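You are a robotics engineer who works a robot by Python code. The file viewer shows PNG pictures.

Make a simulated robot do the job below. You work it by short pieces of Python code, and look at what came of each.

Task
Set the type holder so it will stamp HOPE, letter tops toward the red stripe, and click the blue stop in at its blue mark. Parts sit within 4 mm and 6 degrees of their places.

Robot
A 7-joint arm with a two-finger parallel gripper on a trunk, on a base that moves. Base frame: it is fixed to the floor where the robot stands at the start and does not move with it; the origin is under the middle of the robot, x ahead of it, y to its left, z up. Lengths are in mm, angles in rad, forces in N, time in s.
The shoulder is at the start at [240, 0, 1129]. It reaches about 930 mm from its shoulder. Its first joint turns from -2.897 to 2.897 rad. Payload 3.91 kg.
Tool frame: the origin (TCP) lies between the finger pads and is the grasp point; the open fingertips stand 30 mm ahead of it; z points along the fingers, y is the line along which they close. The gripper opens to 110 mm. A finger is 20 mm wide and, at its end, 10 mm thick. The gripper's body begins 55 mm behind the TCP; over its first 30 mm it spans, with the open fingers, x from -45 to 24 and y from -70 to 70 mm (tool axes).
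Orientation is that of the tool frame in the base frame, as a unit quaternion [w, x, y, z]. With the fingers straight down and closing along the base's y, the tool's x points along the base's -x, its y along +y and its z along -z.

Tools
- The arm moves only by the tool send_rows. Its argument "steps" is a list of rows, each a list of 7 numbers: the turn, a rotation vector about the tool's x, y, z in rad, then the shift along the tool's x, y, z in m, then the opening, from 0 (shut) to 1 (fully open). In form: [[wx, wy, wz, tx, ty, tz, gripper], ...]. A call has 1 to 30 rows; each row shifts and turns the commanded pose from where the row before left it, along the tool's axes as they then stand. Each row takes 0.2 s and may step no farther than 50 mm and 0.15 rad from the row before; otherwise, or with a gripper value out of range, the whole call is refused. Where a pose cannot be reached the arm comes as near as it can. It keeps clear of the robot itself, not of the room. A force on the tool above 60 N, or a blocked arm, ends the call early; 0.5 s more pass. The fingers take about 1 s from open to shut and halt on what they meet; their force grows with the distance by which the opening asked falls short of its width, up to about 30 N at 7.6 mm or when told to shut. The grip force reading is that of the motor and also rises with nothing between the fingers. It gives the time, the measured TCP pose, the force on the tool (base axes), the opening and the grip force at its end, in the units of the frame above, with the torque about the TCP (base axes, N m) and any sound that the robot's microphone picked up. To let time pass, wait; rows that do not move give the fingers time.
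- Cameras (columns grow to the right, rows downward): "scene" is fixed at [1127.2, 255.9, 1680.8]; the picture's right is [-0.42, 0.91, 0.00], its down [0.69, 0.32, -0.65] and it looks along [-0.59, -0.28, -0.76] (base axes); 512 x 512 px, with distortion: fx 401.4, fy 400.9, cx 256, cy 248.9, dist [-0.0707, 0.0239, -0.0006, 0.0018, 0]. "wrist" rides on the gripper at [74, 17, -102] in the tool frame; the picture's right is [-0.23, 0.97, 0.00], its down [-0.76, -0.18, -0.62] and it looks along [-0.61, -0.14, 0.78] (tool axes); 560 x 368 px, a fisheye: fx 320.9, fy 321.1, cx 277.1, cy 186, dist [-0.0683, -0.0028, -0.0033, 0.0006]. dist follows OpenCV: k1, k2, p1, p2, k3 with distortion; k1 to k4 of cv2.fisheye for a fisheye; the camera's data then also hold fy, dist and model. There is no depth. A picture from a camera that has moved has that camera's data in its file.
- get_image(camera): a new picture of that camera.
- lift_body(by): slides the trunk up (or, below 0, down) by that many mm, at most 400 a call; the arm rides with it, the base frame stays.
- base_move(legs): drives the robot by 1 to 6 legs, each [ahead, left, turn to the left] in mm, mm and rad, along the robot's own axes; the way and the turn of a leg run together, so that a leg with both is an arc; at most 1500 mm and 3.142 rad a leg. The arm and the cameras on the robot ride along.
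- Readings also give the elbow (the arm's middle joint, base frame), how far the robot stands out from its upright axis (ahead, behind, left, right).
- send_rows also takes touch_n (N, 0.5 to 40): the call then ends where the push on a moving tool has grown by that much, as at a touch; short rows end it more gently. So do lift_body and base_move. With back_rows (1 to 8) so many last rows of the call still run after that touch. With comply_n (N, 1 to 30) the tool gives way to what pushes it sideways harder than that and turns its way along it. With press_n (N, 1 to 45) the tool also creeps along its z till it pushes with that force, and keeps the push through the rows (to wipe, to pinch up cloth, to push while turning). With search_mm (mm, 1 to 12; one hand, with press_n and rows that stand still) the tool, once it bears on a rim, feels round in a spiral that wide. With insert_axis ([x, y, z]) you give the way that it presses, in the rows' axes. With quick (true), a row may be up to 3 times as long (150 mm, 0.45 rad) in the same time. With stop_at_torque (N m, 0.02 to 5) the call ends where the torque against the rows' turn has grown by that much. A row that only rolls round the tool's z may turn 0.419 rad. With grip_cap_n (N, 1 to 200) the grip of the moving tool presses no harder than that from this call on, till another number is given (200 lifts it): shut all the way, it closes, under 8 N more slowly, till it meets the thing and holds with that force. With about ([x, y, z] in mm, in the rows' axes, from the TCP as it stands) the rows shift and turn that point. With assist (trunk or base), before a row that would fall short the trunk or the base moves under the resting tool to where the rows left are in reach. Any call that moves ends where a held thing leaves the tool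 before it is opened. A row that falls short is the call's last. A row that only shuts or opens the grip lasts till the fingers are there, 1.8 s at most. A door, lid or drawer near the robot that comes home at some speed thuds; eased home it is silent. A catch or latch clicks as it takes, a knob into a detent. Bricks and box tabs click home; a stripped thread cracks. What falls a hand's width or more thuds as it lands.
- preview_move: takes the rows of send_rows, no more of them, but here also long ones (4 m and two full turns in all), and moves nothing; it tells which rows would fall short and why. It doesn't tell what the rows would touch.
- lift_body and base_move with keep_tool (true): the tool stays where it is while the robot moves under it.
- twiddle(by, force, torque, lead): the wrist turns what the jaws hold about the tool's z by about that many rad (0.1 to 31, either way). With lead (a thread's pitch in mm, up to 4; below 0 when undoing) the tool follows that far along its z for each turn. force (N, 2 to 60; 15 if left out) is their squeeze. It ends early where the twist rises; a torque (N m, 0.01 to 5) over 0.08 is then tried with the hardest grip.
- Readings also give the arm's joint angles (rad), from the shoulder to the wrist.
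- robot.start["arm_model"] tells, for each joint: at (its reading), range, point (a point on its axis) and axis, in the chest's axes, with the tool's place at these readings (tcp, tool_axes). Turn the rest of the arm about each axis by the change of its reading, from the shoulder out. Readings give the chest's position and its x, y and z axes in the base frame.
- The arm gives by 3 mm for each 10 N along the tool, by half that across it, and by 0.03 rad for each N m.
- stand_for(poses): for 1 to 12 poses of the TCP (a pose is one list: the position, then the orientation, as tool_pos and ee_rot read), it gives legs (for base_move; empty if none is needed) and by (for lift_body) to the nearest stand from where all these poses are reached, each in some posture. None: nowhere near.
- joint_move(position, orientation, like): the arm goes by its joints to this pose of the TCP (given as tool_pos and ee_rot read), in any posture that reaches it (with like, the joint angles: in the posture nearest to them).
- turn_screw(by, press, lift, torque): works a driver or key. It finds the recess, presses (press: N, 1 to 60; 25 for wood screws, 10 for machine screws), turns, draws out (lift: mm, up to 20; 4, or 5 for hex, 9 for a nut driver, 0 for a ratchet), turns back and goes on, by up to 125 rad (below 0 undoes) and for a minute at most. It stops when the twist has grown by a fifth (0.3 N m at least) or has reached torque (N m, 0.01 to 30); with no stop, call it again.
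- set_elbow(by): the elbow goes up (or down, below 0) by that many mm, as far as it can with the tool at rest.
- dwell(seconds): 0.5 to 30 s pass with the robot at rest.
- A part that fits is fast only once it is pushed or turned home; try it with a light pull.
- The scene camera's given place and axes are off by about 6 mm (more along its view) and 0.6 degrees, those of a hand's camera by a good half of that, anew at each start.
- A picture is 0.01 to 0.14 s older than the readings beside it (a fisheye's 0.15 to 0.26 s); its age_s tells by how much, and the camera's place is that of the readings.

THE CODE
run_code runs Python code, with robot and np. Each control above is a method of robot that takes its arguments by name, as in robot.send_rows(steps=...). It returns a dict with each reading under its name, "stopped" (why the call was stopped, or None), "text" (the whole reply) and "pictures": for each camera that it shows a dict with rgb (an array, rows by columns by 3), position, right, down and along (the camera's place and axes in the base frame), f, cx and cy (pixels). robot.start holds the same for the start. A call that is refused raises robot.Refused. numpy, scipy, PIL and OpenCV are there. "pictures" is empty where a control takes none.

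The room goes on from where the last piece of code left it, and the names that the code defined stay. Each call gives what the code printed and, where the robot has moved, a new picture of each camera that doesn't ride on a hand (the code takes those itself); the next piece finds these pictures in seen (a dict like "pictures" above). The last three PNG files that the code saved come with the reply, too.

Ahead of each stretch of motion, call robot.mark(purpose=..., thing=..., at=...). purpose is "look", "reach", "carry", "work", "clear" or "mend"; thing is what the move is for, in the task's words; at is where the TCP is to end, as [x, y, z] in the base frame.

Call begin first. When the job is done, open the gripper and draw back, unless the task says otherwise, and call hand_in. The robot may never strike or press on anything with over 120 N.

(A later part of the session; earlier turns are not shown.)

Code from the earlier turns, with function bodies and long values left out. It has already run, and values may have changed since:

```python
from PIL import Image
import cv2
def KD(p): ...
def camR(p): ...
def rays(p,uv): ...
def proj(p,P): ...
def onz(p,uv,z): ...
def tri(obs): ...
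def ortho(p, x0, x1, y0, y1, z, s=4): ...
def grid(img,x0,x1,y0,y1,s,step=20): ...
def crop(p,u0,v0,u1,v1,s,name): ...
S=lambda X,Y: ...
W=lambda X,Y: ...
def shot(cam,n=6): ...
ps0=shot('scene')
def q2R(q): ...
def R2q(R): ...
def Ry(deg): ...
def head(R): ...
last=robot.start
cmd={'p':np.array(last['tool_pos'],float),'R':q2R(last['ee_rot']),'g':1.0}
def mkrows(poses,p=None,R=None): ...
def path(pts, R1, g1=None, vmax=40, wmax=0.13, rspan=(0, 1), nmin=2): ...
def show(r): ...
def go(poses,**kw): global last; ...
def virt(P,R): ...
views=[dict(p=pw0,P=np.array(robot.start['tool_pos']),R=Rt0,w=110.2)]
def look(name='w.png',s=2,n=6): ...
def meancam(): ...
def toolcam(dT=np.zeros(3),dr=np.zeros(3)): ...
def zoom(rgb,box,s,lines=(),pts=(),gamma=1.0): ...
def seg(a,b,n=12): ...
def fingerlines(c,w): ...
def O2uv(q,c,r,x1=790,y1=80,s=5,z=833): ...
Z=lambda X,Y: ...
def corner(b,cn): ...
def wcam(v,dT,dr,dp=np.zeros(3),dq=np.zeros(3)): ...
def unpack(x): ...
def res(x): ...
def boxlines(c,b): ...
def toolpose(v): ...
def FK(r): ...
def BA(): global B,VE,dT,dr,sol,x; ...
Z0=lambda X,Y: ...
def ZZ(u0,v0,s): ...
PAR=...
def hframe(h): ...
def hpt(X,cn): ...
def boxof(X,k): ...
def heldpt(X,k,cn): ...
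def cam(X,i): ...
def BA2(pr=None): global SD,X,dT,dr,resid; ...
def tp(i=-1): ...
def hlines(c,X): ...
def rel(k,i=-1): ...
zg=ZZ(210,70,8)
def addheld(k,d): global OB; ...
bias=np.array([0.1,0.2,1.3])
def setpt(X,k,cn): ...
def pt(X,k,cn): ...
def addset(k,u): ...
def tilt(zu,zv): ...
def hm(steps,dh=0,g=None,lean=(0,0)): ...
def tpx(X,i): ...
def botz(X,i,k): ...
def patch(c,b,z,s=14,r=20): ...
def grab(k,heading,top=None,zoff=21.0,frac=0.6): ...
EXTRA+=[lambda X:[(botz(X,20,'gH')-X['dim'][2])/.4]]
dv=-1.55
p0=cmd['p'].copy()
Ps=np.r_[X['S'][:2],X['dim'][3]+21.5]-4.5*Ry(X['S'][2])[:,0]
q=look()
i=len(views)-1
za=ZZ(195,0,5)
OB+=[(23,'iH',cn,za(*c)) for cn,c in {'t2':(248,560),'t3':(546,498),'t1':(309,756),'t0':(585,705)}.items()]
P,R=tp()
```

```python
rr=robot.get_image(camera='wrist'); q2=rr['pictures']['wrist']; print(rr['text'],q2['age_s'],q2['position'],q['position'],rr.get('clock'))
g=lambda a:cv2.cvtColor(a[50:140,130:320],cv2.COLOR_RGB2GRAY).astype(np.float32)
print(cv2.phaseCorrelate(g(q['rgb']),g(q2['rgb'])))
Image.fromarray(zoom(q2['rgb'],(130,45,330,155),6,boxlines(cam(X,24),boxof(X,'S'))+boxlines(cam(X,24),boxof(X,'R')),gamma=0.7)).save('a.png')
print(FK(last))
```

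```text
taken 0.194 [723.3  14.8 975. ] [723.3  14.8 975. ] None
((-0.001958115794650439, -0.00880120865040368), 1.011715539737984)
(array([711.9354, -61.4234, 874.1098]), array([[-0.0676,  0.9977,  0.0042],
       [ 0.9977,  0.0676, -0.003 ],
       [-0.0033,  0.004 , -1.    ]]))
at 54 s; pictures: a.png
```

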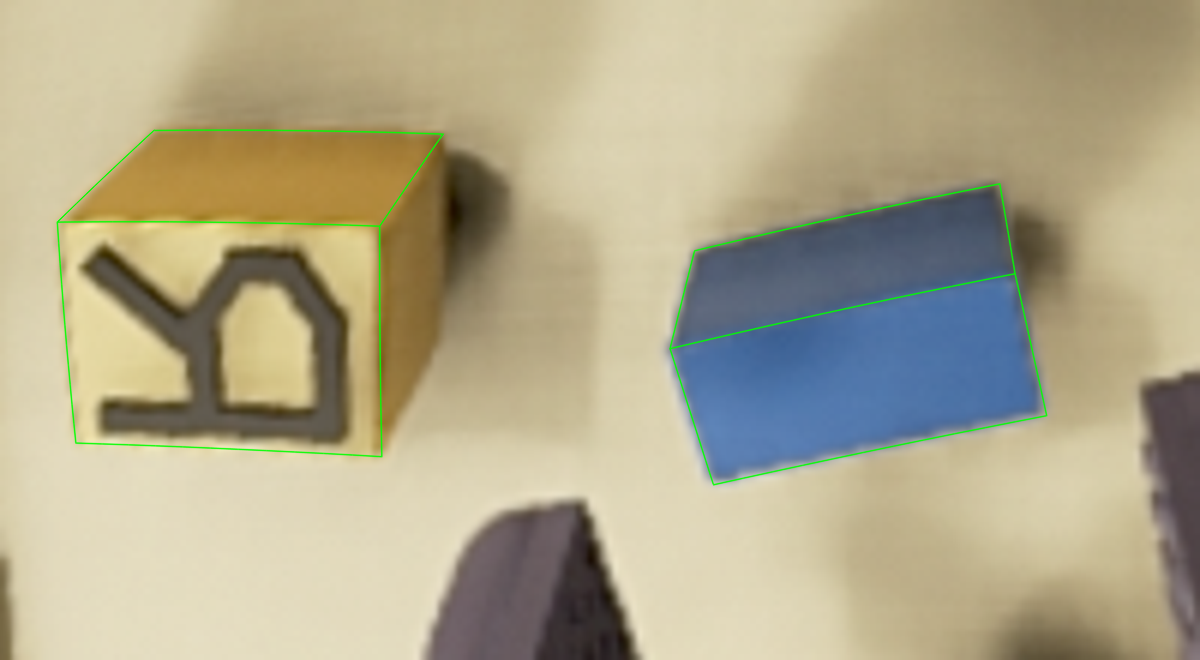

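```python
for k in X:
    if k[0]=='v': print(k,np.round(X[k][:3],2))
rr=robot.dwell(seconds=0.5); last=rr; show(rr)
q2=look()
print(cv2.phaseCorrelate(g(q['rgb']),g(q2['rgb'])),tp())
```

```text
v0 [ 0.   -0.01  0.07]
v1 [-0.26 -0.25  0.42]
v2 [ 0.98  1.19 -0.29]
v3 [0.56 0.17 1.01]
v5 [-1.29  1.65  0.19]
v6 [ 0.2  -0.31  0.32]
v7 [-0.37 -1.07  0.15]
v8 [-0.3  -0.12  0.56]
v9 [-0.22 -0.22 -0.42]
v11 [ 0.63 -0.35 -0.31]
v12 [-0.45  0.83  0.4 ]
v13 [-0.83 -0.34  0.19]
v14 [-0.14 -0.19  0.03]
v16 [ 0.27 -0.38  0.94]
v18 [ 1.13  0.23 -2.85]
v19 [-0.07 -0.22 -0.21]
v21 [ 0.07  0.83 -0.08]
v24 [-1.34 -1.59  1.25]
v23 [ 0.28  0.19 -3.59]
t 54.0 pos [712.5, -61.4, 874.6] head 3.81 z [ 0.0057 -0.0026 -1.    ] F [-0.3, 0.6, 1.0] T [-0.04, 0.03, -0.02] w 41.6 gf 0.1 stop None
view 25 cam-in-tool [  74.81   16.39 -100.84]
((-0.4706447761300865, 3.7771363358906456), 0.7536981569396125) (array([712.2579, -61.0208, 874.0595]), array([[-0.0679,  0.9977,  0.0063],
       [ 0.9977,  0.0679, -0.0023],
       [-0.0027,  0.0061, -1.    ]]))
at 54 s; pictures: scene, w.png
```

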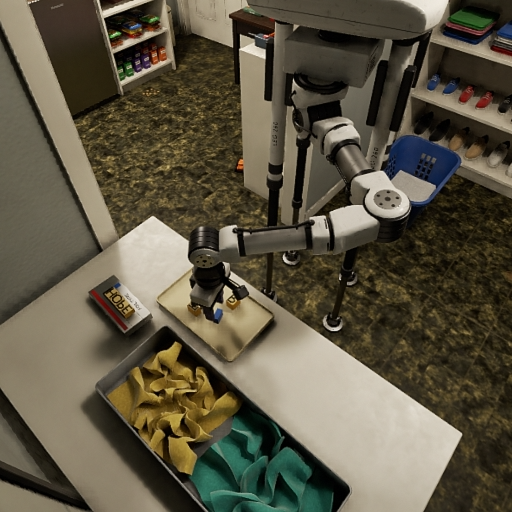

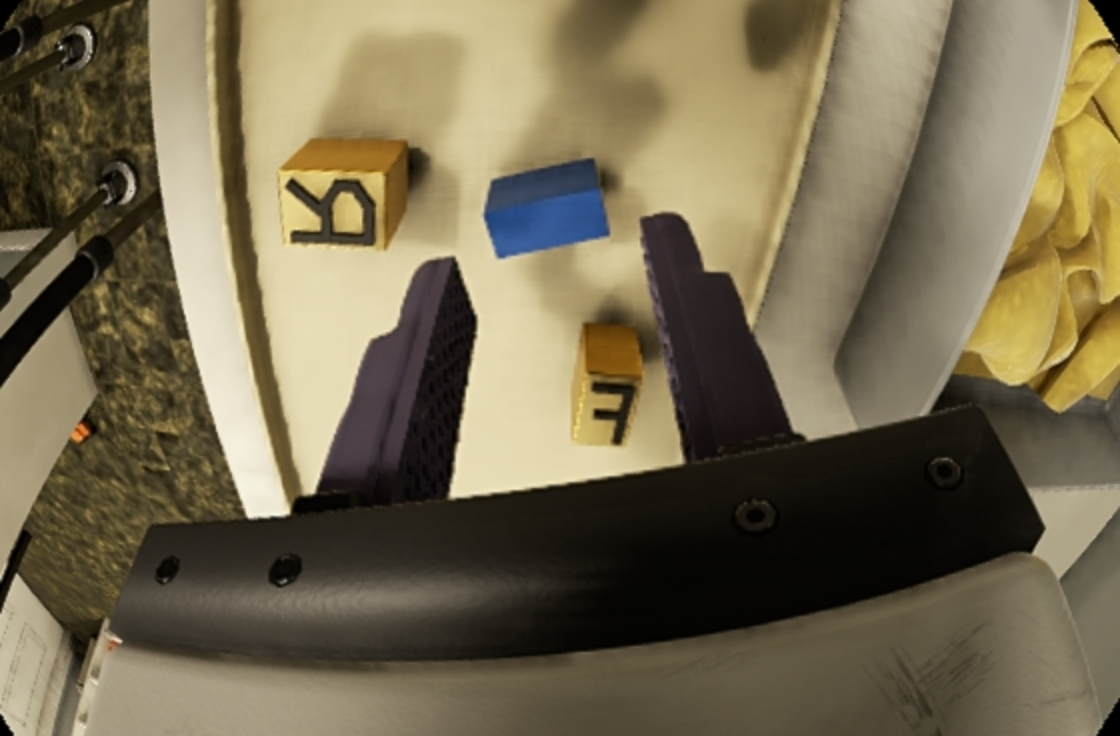

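```python
for k in('v18','v23','v24'): PAR[k]=(PAR[k][0],0,np.array([2,2,4]+[.003]*3))
for k in('v5','v2','v1','v13'): PAR[k]=(PAR[k][0],0,np.array([1,1,1]+[.002]*3))
def track(i0,i1,keys=None):
    global OB
    os_=[o for o in OB if o[0]==i0 and (keys is None or o[1] in keys)]
    G=lambda i:cv2.cvtColor(views[i]['p']['rgb'],cv2.COLOR_RGB2GRAY)
    p1,st,err=cv2.calcOpticalFlowPyrLK(G(i0),G(i1),np.array([o[3] for o in os_],np.float32).reshape(-1,1,2),None,winSize=(13,13),maxLevel=2)
    print(np.round(p1.reshape(-1,2)-[o[3] for o in os_],1).T)
    OB+=[(i1,o[1],o[2],p.astype(float)) for o,p,s in zip(os_,p1.reshape(-1,2),st) if s]
track(24,25)
BA2(['dT','dim','h','iH','H','S','v25'])
P,R=tp(); print(R.T@(np.r_[X['S'][:2],X['dim'][3]]-P))
print('gap',X['h'][4]-X['iH'][0]-X['H'][3]/2)
assert np.abs(X['v25'][:3]).max()<2
X['Sg']=X['S'][:2]-4.7*Ry(X['S'][2])[:2,0]
grab('Sg',X['S'][2],top=X['dim'][3],zoff=21.3,frac=0.8)
```

```text
[[ 0.2  0.4  0.4  0.8  0.3  0.5 -0.4 -0.4 -0.3 -0.9 -0.9]
 [ 4.5  3.1  3.9  3.7  3.5  3.7  3.4  3.6  3.3  3.3  4. ]]
dT [-1.7271  0.3786  1.7604] +- [0.28 0.17 0.59]
dim [ 29.2925 830.3044 805.1576 828.3203] +- [0.05 0.6  0.62 0.63]
h [ 805.1762 -250.673   -19.3338  825.8618  106.2567   30.6153   30.8674   39.552   800.4231   10.774 ] +- [0.19 0.25 0.07 0.7  0.27 0.1  0.1  0.12 1.01 0.26]
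S [710.416  -56.0098   4.3557  13.3766] +- 
H [ 688.0876 -106.5187   61.9194   23.3198] +- 
iH [78.6724 -0.1861 -0.0686 -0.0254] +- 
v25 [-0.8592 -0.0615 -0.2617  0.0003  0.0001 -0.0001] +- 
rms 0.9419495764744533
[ 5.2377 -0.9112 45.4603]
gap 15.924455405428503
d [ -0.6258   0.386  -24.1775]
t 55.9 pos [710.7, -60.6, 849.9] head 4.46 z [ 0.0011  0.0071 -1.    ] F [0.7, -0.1, 0.1] T [0.05, 0.01, -0.01] w 28.9 gf 30.1 stop None
cmd [709.9 -60.3 848.5]
view 26 cam-in-tool [  74.17   17.73 -101.35]
[710.9801 -60.5731 849.7019] [ 0.0013  0.0064 -1.    ] 4.442175142488511
at 56 s; pictures: scene, w.png, a.png
```

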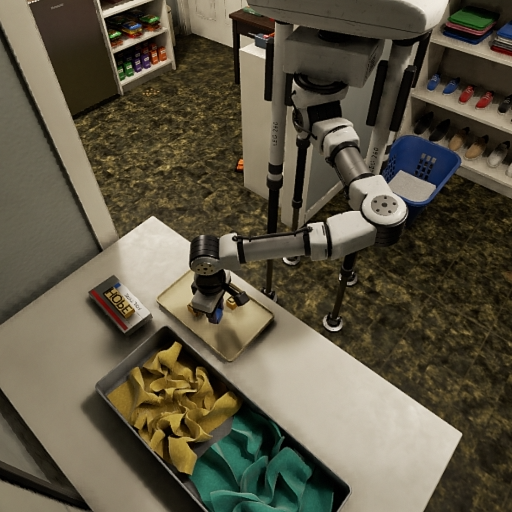

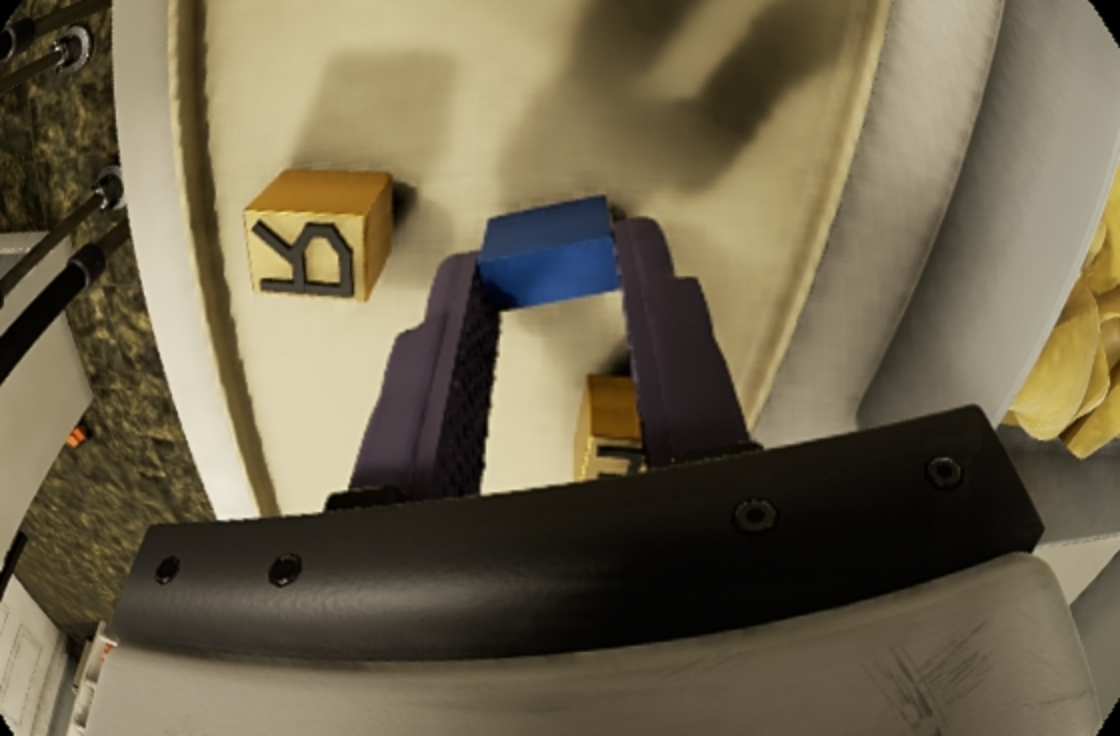

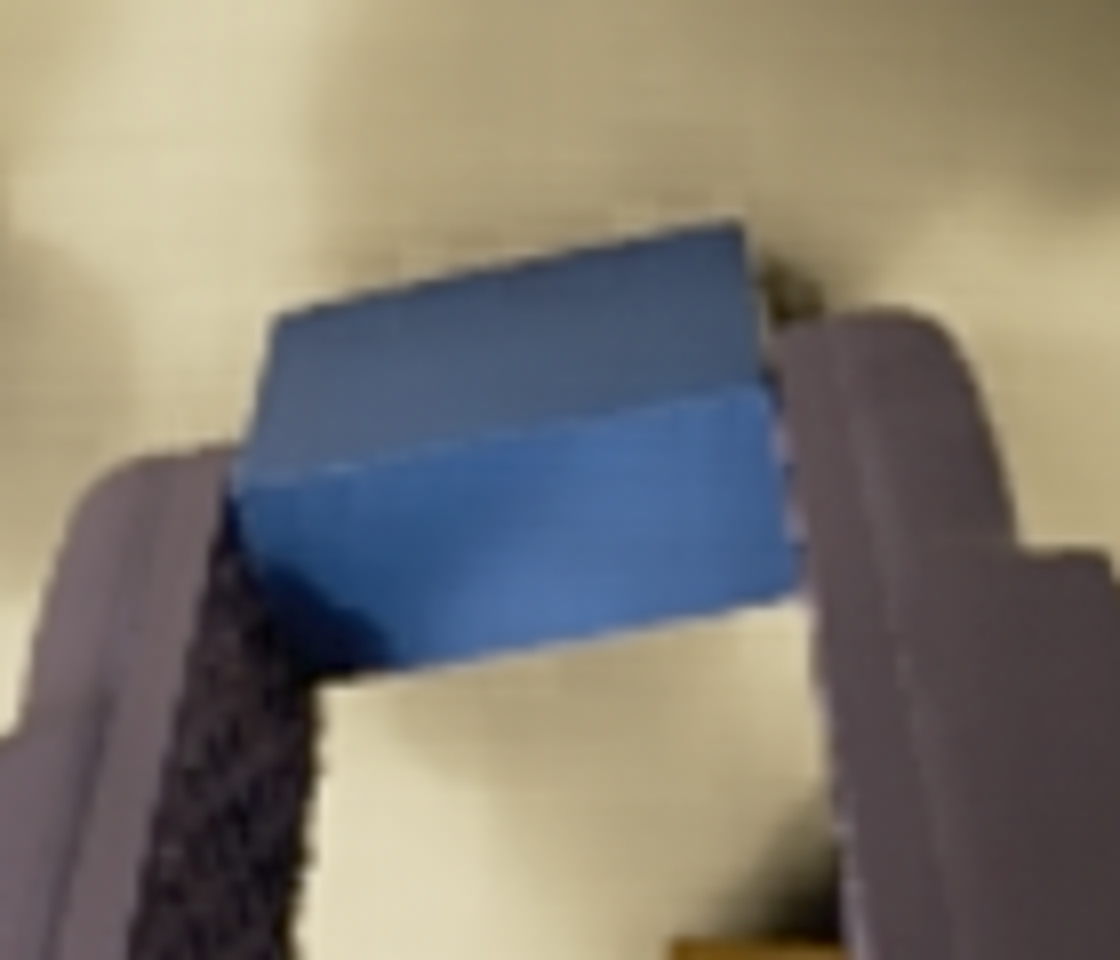

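```python
addheld('S',{'t2':(229,488),'t3':(764,384),'b2':(273,318),'b3':(741,218),'t0':(799,596)})
EXTRA+=[lambda X:[(botz(X,26,'gS')-X['dim'][2])/.4]]
BA2(['h','gS','S'])
o,U,V=hframe(X['h'])
tgt=o+U*(98.8+X['gS'][0])+[0,0,X['gS'][2]+23.2+18.5]
p0=cmd['p']; b2=np.array([0.5,-0.2,1.0])
pl=path([p0+[0,0,50],p0+[0,0,80],tgt-b2+[-12,20,55],tgt-b2+[0,0,28],tgt-b2],Ry(X['h'][2]),0,vmax=34,rspan=(0.1,0.85))
print(np.round([np.r_[a-p0,head(b)] for a,b,c in pl[:4]],1)); print(np.round([np.r_[a-pl[-1][0],head(b)] for a,b,c in pl[-5:]],1))
robot.mark(purpose='carry',thing='blue stop',at=(o+U*103.4+[0,0,35]).tolist())
r=go(pl+[pl[-1]]*2)
q=look(); i=len(views)-1; rel('gS')
Image.fromarray(zoom(q['rgb'],(195,0,375,140),7,gamma=0.7)).save('a.png')
Image.fromarray(zoom(q['rgb'],(210,70,350,190),8,gamma=0.7)).save('c.png')
```

```text
h [ 805.1763 -250.6752  -19.3317  825.847   106.2555   30.6159   30.8675   39.5528  800.4028   10.7733] +- [0.19 0.25 0.07 0.69 0.27 0.1  0.1  0.12 1.01 0.26]
S [710.413  -56.0148   4.3588  13.3783] +- 
gS [ 4.1017 -0.0483 21.3876 -0.0021 -0.0125  0.0014] +- [0.3  0.13 0.7  0.   0.01 0.  ]
rms 0.9384045191682016
[[  0.1  -0.4  13.3   4.7]
 [  1.9 -10.5  37.3   4.2]
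 [  7.1 -37.9  54.8   1.1]
 [ 13.1 -69.1  64.4  -2. ]]
[[-21.4  88.7  35.7 -14.3]
 [-14.4  56.4  33.1 -17.4]
 [ -7.   24.7  26.3 -19.3]
 [ -1.2   3.3  12.6 -19.3]
 [  0.    0.    0.  -19.3]]
t 58.8 pos [770.7, -348.5, 889.2] head -19.38 z [ 0.0037  0.0051 -1.    ] F [0.3, 0.1, 0.5] T [0.0, 0.0, 0.03] w 28.9 gf 29.6 stop None
cmd [ 770.6 -347.6  887.9]
view 27 cam-in-tool [  74.63   16.24 -101.32]
tcp [103.49  -0.55  63.13] dhead -0.06 z [-0.0053  0.0025 -1.    ]
{'b0': [106.17, 14.2, 18.74], 'b1': [106.1, -15.1, 18.61], 'b2': [92.72, -15.07, 18.51], 'b3': [92.79, 14.23, 18.64]}
mean [99.4445 -0.4349 18.6253]
at 59 s; pictures: scene, w.png, a.png, c.png
```

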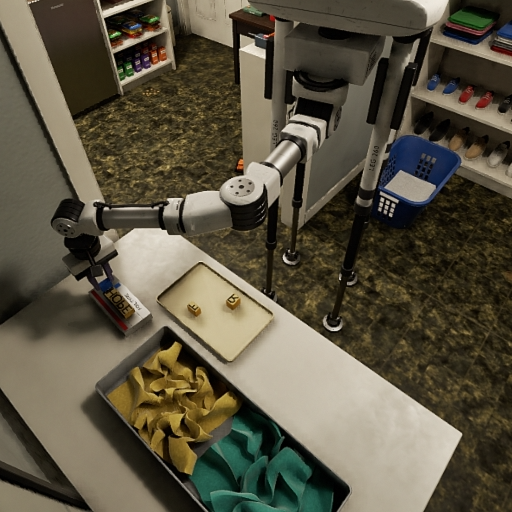

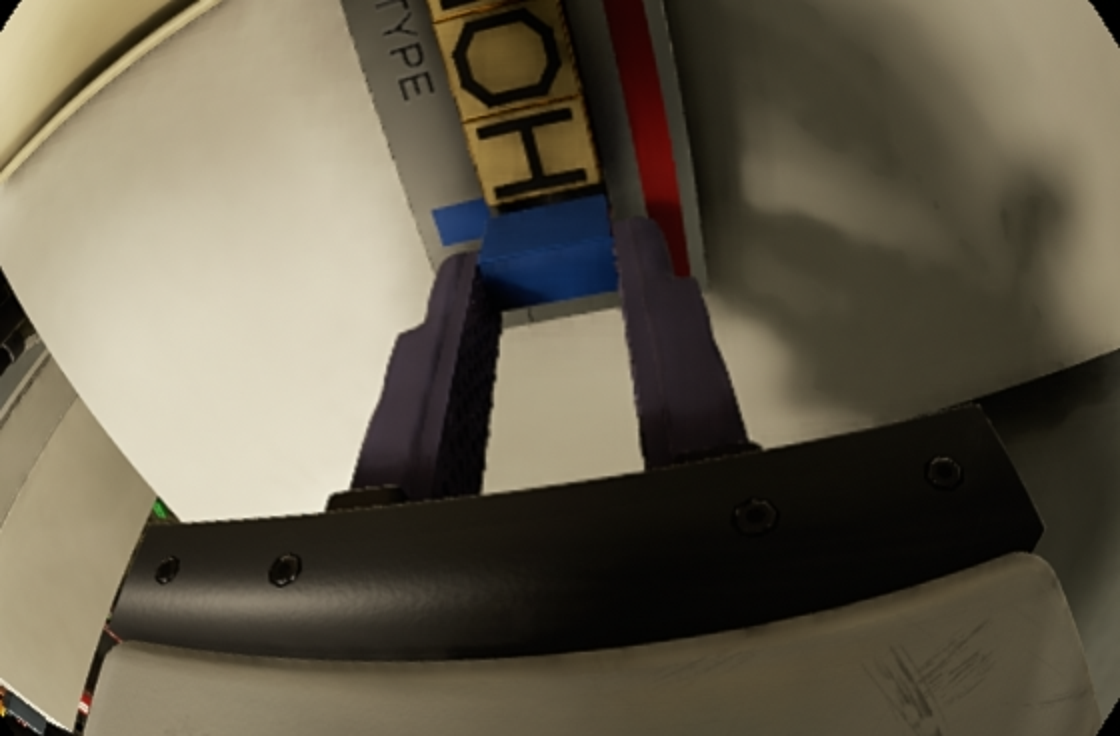

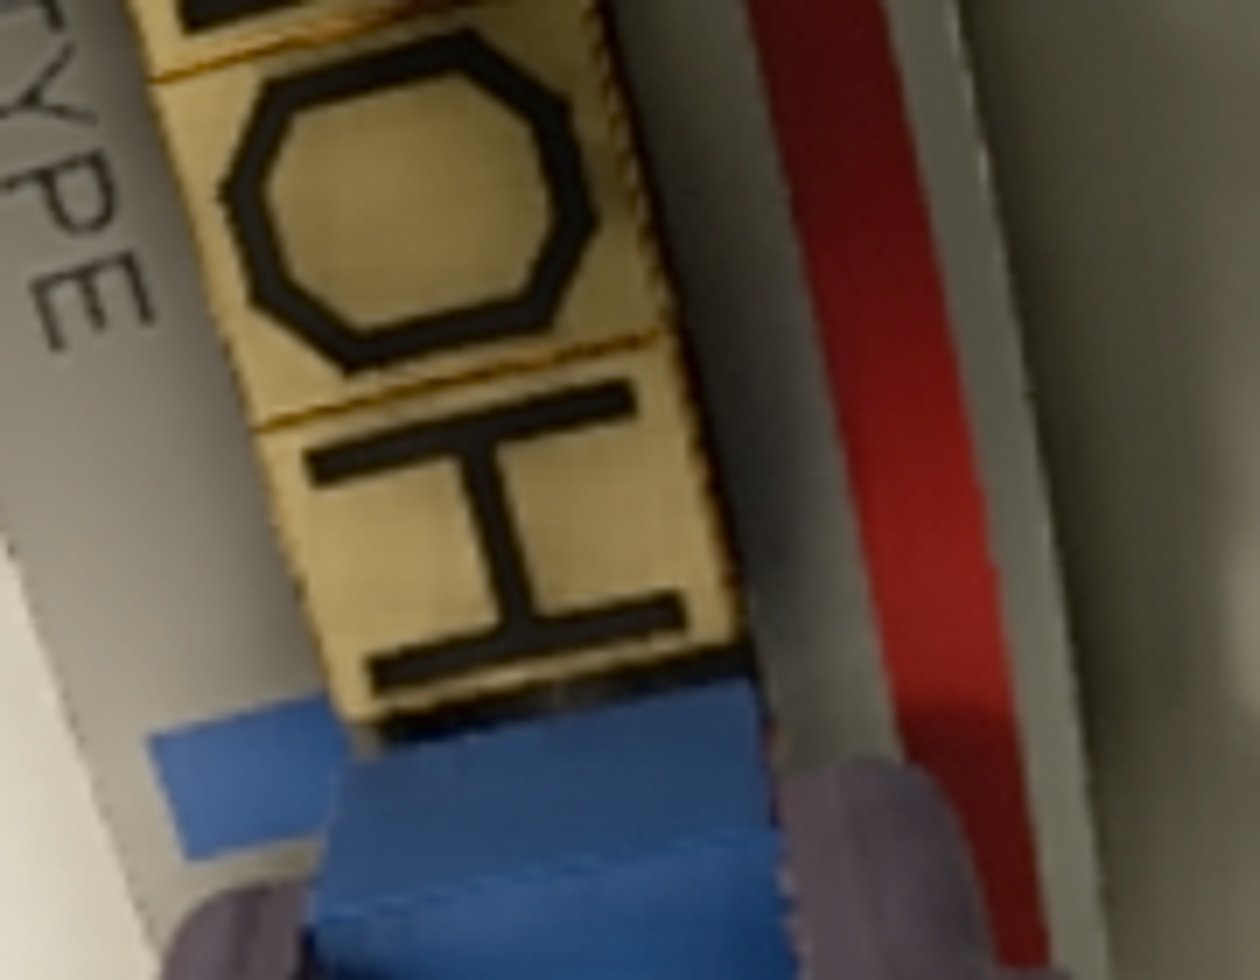

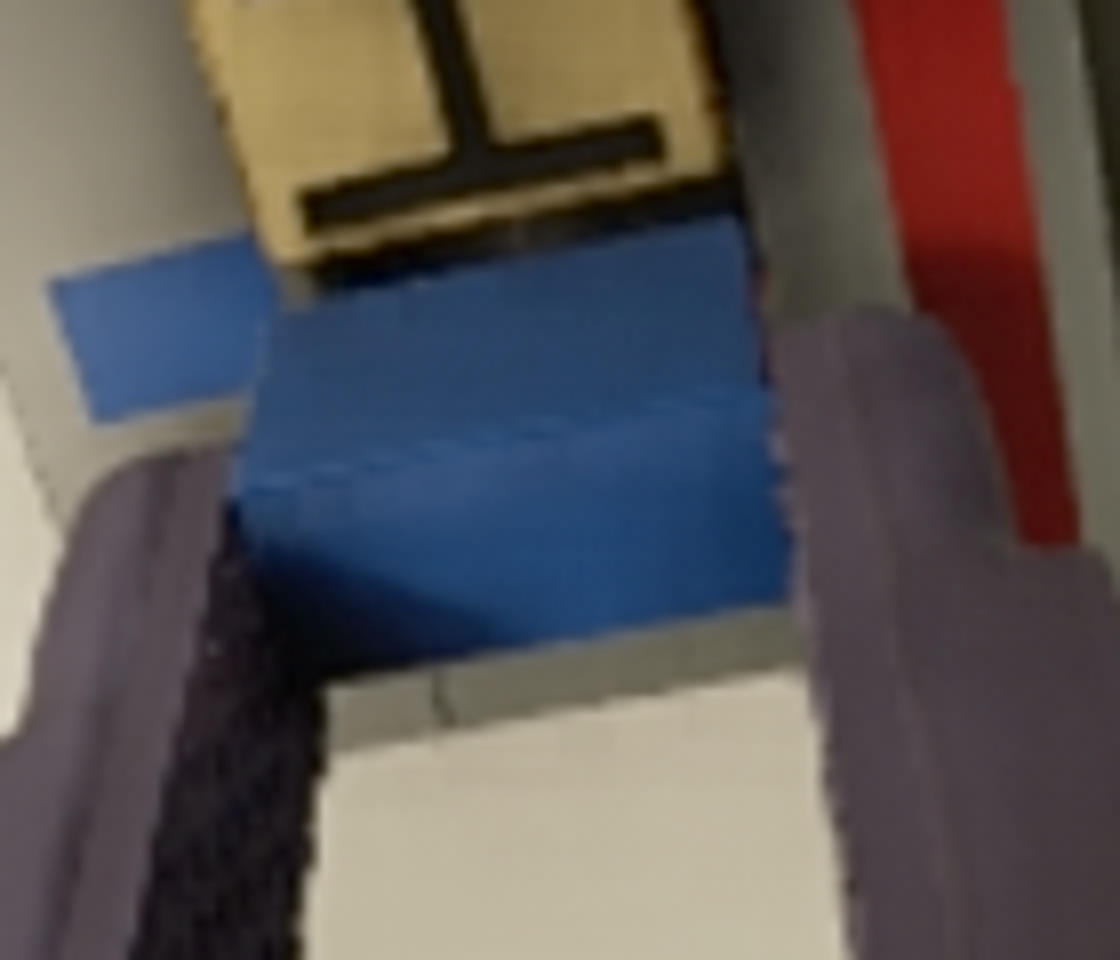

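```python
za=ZZ(195,0,7)
addheld('S',{'t2':(230,492),'t3':(763,390),'b2':(275,317),'b3':(740,216),'t0':(797,601)})
OB+=[(27,'iO',cn,za(*c)) for cn,c in {'t2':(150,87),'t1':(250,429),'t0':(667,331)}.items()]
OB+=[(27,'iH',cn,za(*c)) for cn,c in {'t2':(251,438),'t3':(667,340),'t1':(344,729),'t0':(729,639)}.items()]
OB+=[(27,'h',cn,zg(*c)) for cn,c in {'m10':(451,731),'k00':(47,279),'k10':(95,424)}.items()]
BA2(['h','hm','gS','S','iH','v27']); rel('gS')
```

```text
h [ 805.1284 -250.7525  -19.3429  825.7792  106.3241   30.6218   30.8847   39.572   800.2848   10.9699] +- [0.19 0.24 0.06 0.68 0.25 0.1  0.1  0.11 1.   0.24]
hm [-26.315   24.8889  34.8523  93.4205 105.4056 -33.8145 -18.0982] +- 
S [710.4191 -56.0164   4.3398  13.3997] +- 
iH [79.078  -0.3294  0.2039 -0.1169] +- 
gS [ 3.7887 -0.096  21.4844 -0.0042  0.0001  0.0019] +- [0.3  0.13 0.7  0.   0.01 0.  ]
v27 [ 0.6301  0.413   0.2932  0.0001  0.0001 -0.0005] +- 
rms 0.9446031524669619
tcp [102.81  -0.05  63.49] dhead -0.08 z [-0.0053  0.0024 -1.    ]
{'b0': [105.52, 14.7, 18.9], 'b1': [105.43, -14.62, 18.7], 'b2': [92.03, -14.57, 18.78], 'b3': [92.12, 14.74, 18.97]}
mean [98.7759  0.063  18.8365]
at 59 s; pictures: none, as the robot has not moved
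```

```python
r=go(hm([(-.3,-.05,z) for z in(-4,-9,-13.5,-17,-19.5,-22,-24,-26,-27.5,-29,-30,-31,-32)]),touch_n=4)
print(r['text'])
q=look(); rel('gS')
Image.fromarray(zoom(q['rgb'],(195,30,375,200),6,gamma=0.7)).save('a.png')
```

```text
t 62.0 pos [770.8, -349.2, 858.3] head -19.38 z [ 0.0037  0.0051 -1.    ] F [-1.2, -1.4, -0.8] T [0.02, -0.04, -0.01] w 28.9 gf 30.6 stop stopped in row 13: the force on the tool changed by as much as was asked; the commanded pose now lies on the row's line, as far along as the tool got
cmd [ 770.8 -349.2  858.3]
clock: 62.0
tool_pos: [770.8, -349.2, 858.3]
ee_rot: [-0.001, 0.816, 0.578, 0.003]
ft_force: [-1.2, -1.4, -0.8]
torque: [0.02, -0.04, -0.01]
grip_width: 28.9
grasp_force: 30.6
joint angles: [-0.007, 1.503, 1.651, 1.176, -1.532, -1.473, 0.735]
elbow: [601.4, -32.7, 1098.9]
joints allow a turn about the tool's z of: [2.269, -3.665]
trunk travel left (down, up): [-644.0, 39.0]
robot x, y, heading: [-0.8, 3.8, 0.001]
stands out: [835.0, 340.0, 340.0, 397.0]
chest position: [139.7, 0.6, 1129.1]
chest axes: [[1.0, 0.0, 0.0], [0.0, 1.0, 0.0001], [0.0, -0.0001, 1.0]]
heard: snap
stopped in row 13: the force on the tool changed by as much as was asked; the commanded pose now lies on the row's line, as far along as the tool got
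view 28 cam-in-tool [  75.21   16.04 -103.12]
tcp [103.74  -0.19  33.18] dhead -0.00 z [-0.0055  0.0029 -1.    ]
{'b0': [106.43, 14.58, -11.41], 'b1': [106.37, -14.73, -11.62], 'b2': [92.97, -14.71, -11.54], 'b3': [93.03, 14.61, -11.34]}
mean [ 99.7014  -0.0616 -11.4776]
at 62 s; pictures: scene, w.png, a.png
```

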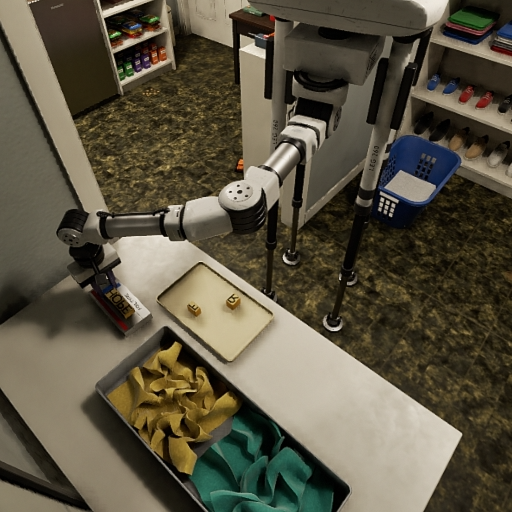

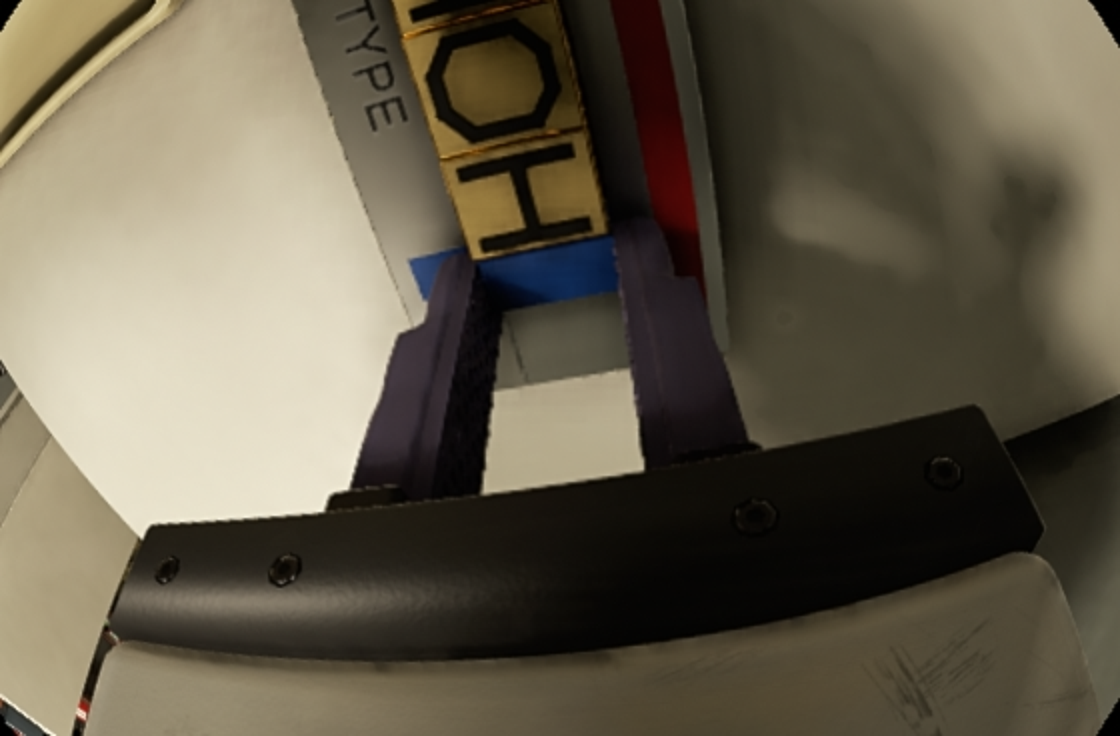

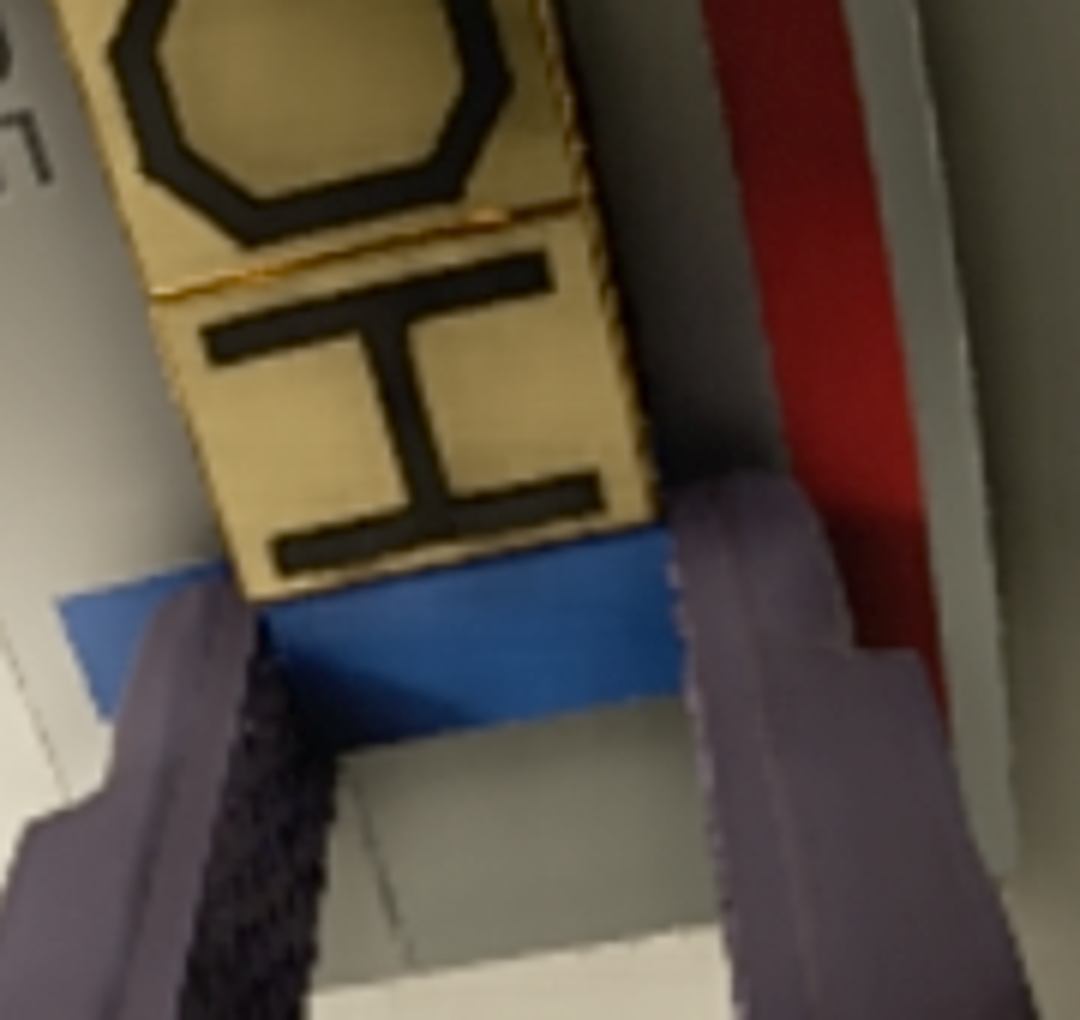

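```python
robot.mark(purpose='work',thing='blue stop',at=cmd['p'].tolist())
r=go(hm([(0,0,z) for z in(-1.2,-2.4,-3.4,-3.4,-3.4)]))
print(r['text'])
```

```text
t 63.1 pos [770.8, -349.2, 858.3] head -19.22 z [ 0.0037  0.0051 -1.    ] F [-1.3, -0.9, 5.6] T [0.09, 0.0, 0.01] w 28.9 gf 29.3 stop None
cmd [ 770.8 -349.2  854.9]
clock: 63.1
tool_pos: [770.8, -349.2, 858.3]
ee_rot: [-0.001, 0.815, 0.579, 0.003]
ft_force: [-1.3, -0.9, 5.6]
mean force: [-1.18, -0.97, 5.6]
torque: [0.09, 0.0, 0.01]
grip_width: 28.9
grasp_force: 29.3
joint angles: [-0.005, 1.499, 1.649, 1.173, -1.532, -1.473, 0.737]
elbow: [601.4, -32.7, 1098.9]
joints allow a turn about the tool's z of: [2.269, -3.665]
trunk travel left (down, up): [-644.0, 39.0]
robot x, y, heading: [-0.8, 3.8, 0.001]
stands out: [835.0, 340.0, 340.0, 397.0]
chest position: [139.3, 0.9, 1129.3]
chest axes: [[1.0, 0.0001, 0.0005], [-0.0001, 1.0, -0.0002], [-0.0005, 0.0002, 1.0]]
at 63 s; pictures: scene
```

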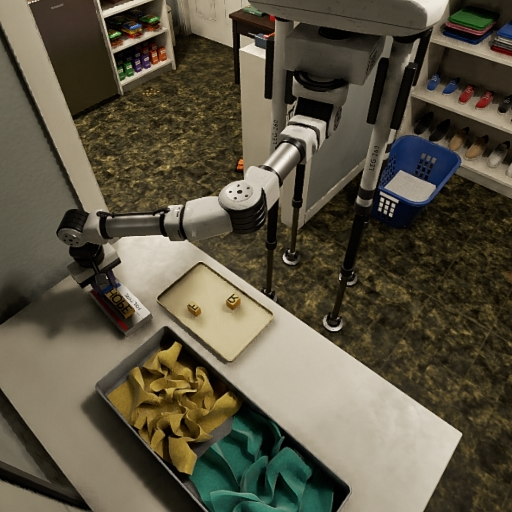

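```python
r=go(hm([(0,0,z) for z in(2.2,3.9,5.0,5.0,5.0,5.0)]))
print(r['text'])
```

```text
t 64.4 pos [770.8, -349.1, 858.3] head -19.38 z [ 0.0049  0.0035 -1.    ] F [-0.7, -3.6, -3.6] T [0.04, -0.04, 0.03] w 28.9 gf 30.2 stop None
cmd [ 770.8 -349.2  859.9]
clock: 64.4
tool_pos: [770.8, -349.1, 858.3]
ee_rot: [0.0, 0.816, 0.578, 0.003]
ft_force: [-0.7, -3.6, -3.6]
mean force: [-1.02, -4.25, -4.24]
torque: [0.04, -0.04, 0.03]
grip_width: 28.9
grasp_force: 30.2
joint angles: [-0.009, 1.501, 1.648, 1.178, -1.531, -1.473, 0.735]
elbow: [600.2, -33.5, 1101.8]
joints allow a turn about the tool's z of: [2.269, -3.665]
trunk travel left (down, up): [-644.0, 39.0]
robot x, y, heading: [-0.8, 3.8, 0.001]
stands out: [835.0, 340.0, 340.0, 397.0]
chest position: [139.9, 0.3, 1129.1]
chest axes: [[1.0, -0.0001, -0.0003], [0.0001, 1.0, 0.0004], [0.0003, -0.0004, 1.0]]
at 64 s; pictures: scene
```

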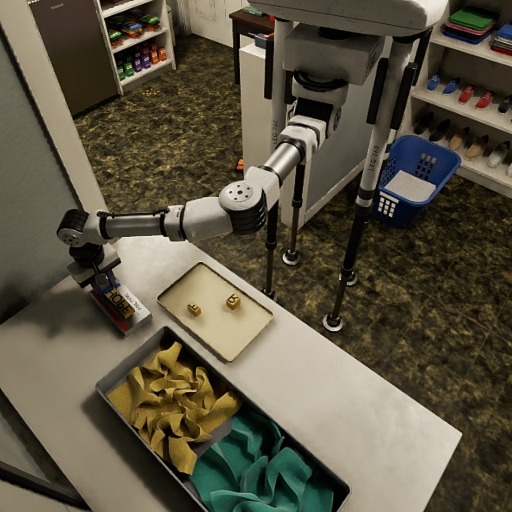

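```python
o,U,V=hframe(X['h'])
end=o+U*50-V*12+[0,0,150]
robot.mark(purpose='clear',thing='blue stop',at=end.tolist())
first=hm([(0.9,0,-1.6)])+hm([(0.9,0,-1.6)],g=0.42)
keep=dict(cmd); cmd['p'],cmd['R'],cmd['g']=first[-1]
pl=path([cmd['p']+[0,0,70],end],cmd['R'],1.0,vmax=28); cmd.update(keep)
r=go(first+pl+[pl[-1]]*2); print([l for l in r['text'].split('\n') if 'heard' in l])
q=look(); c=cam(X,len(views)-1)
def hortho(c,z,s=7):
    uu,vv=np.meshgrid(np.arange(-38,145,1/s),np.arange(48,-48,-1/s)); Pn=o+[0,0,z]+uu.reshape(-1,1)*U+vv.reshape(-1,1)*V
    uv=proj(c,Pn).astype(np.float32); return cv2.remap(c['rgb'],uv[:,0].reshape(uu.shape),uv[:,1].reshape(uu.shape),cv2.INTER_CUBIC)
a=hortho(c,14.3)
Image.fromarray(np.vstack([a,a[:,::-1]])).save('a.png')
s2=shot('scene')
Image.fromarray(np.vstack([zoom(ps0['rgb'],(70,250,290,370),5),zoom(s2['rgb'],(70,250,290,370),5)])).save('b.png')
```

```text
t 67.1 pos [777.7, -292.0, 977.9] head -19.47 z [ 0.0067 -0.0026 -1.    ] F [0.5, 0.3, -0.7] T [0.0, 0.02, 0.01] w 110.0 gf 0.0 stop None
cmd [ 777.2 -294.   975.8]
[]
view 29 cam-in-tool [  74.67   17.28 -100.79]
at 67 s; pictures: scene, w.png, a.png, b.png
```

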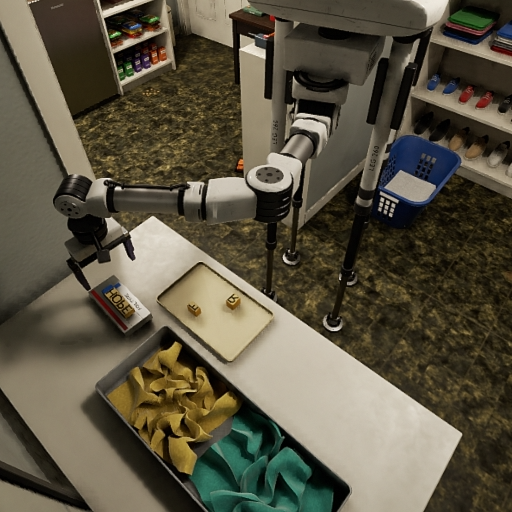

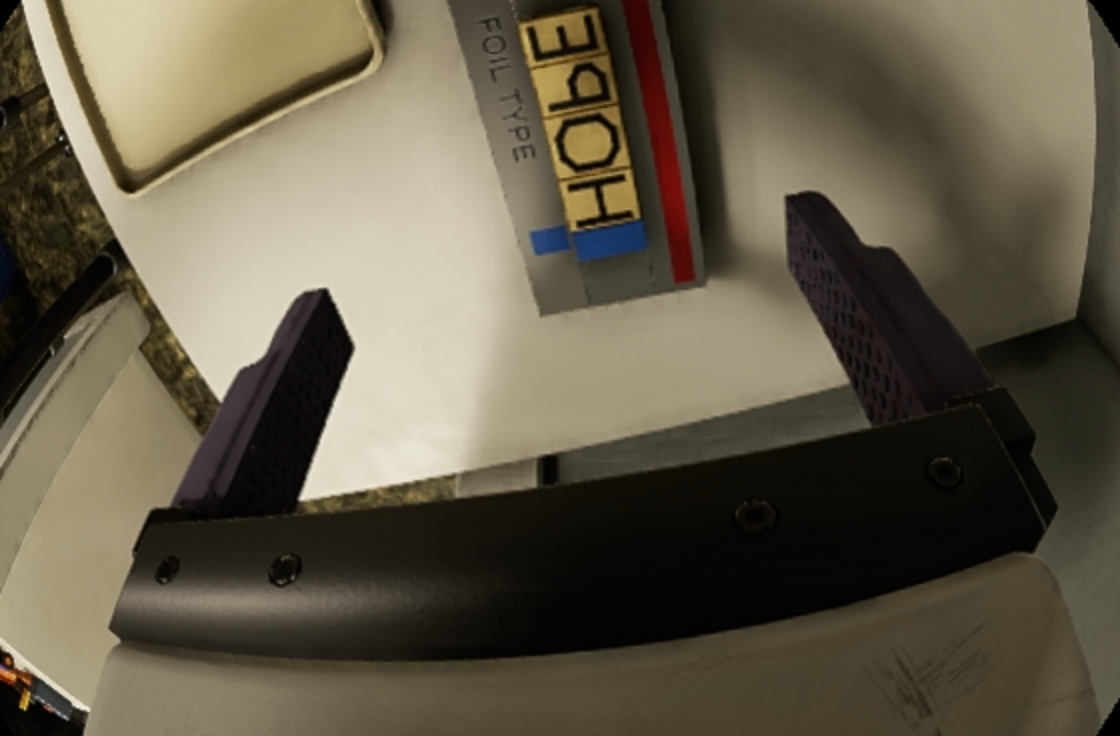

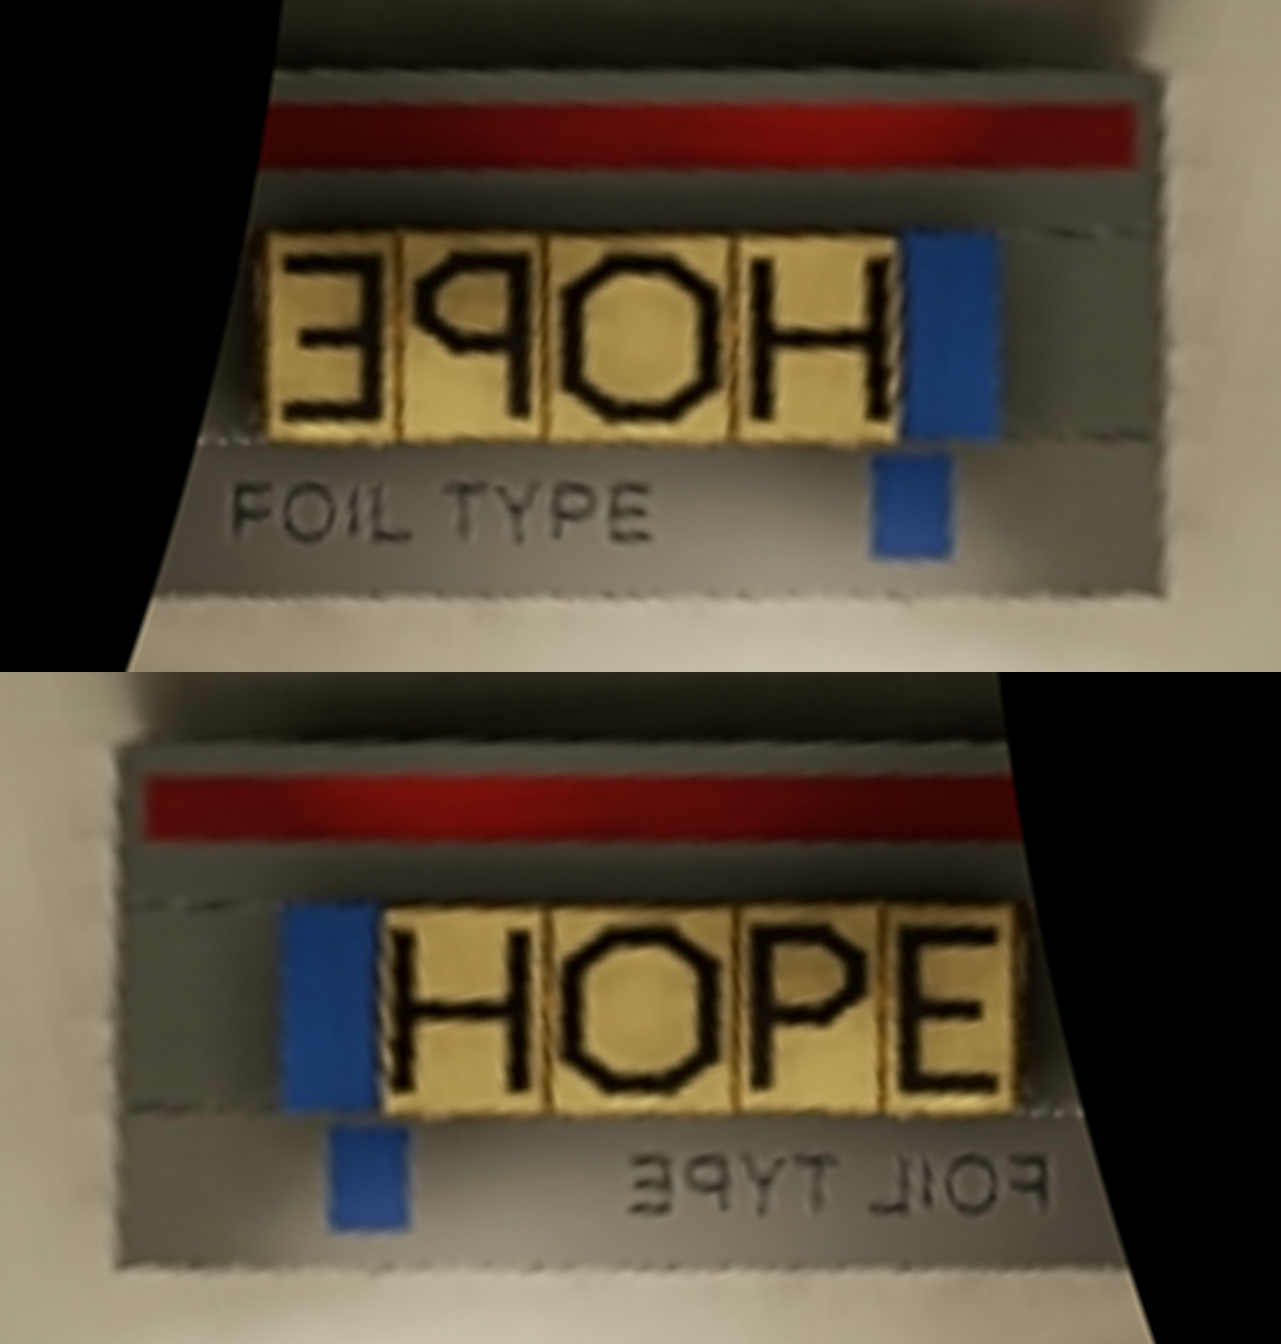

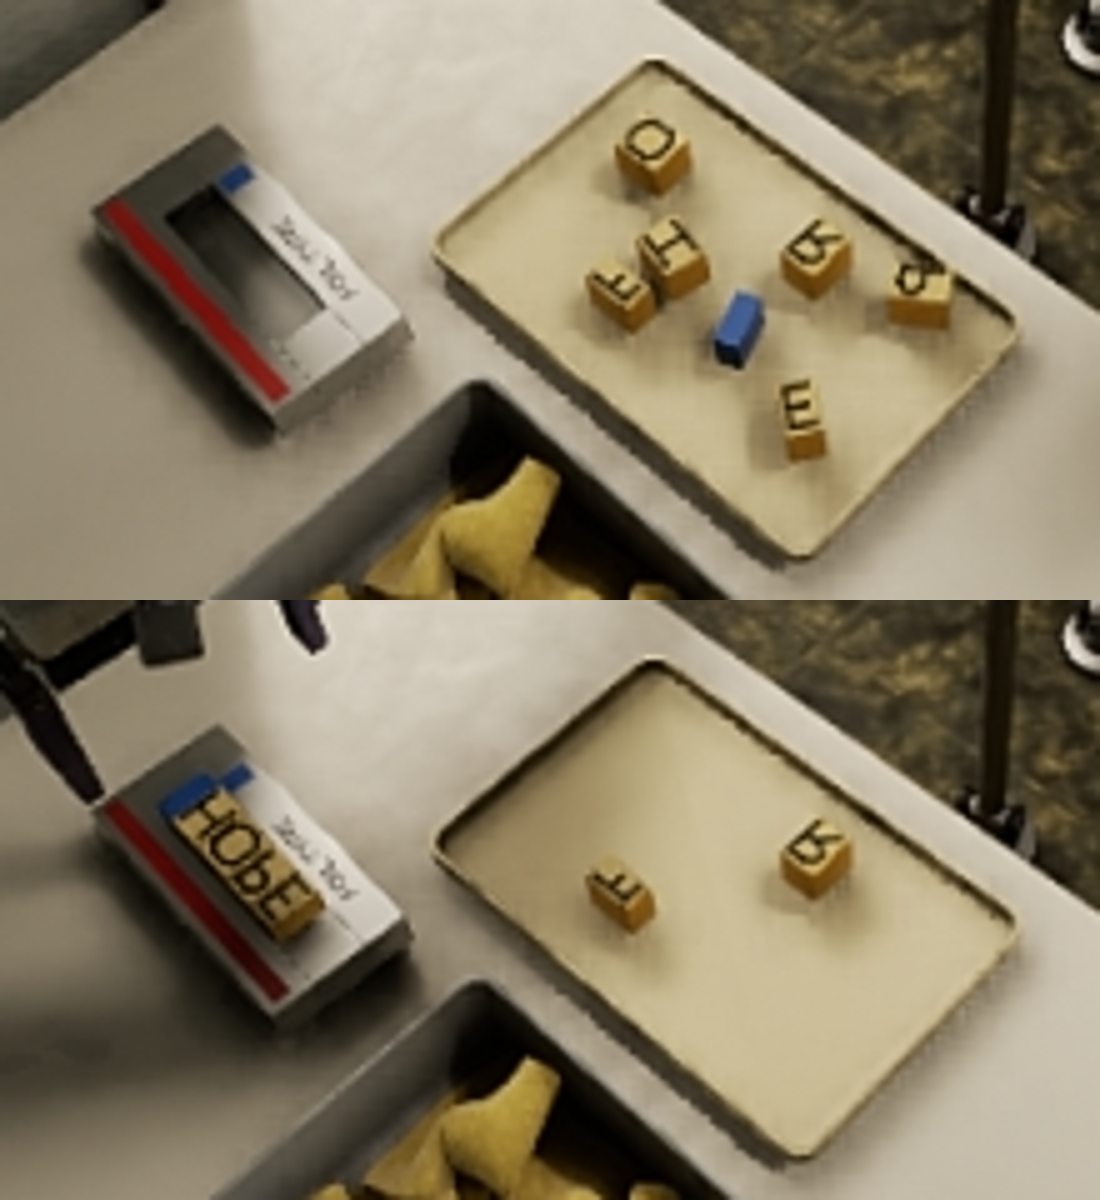

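Request:
hand_in()

```text
Handed in.
```

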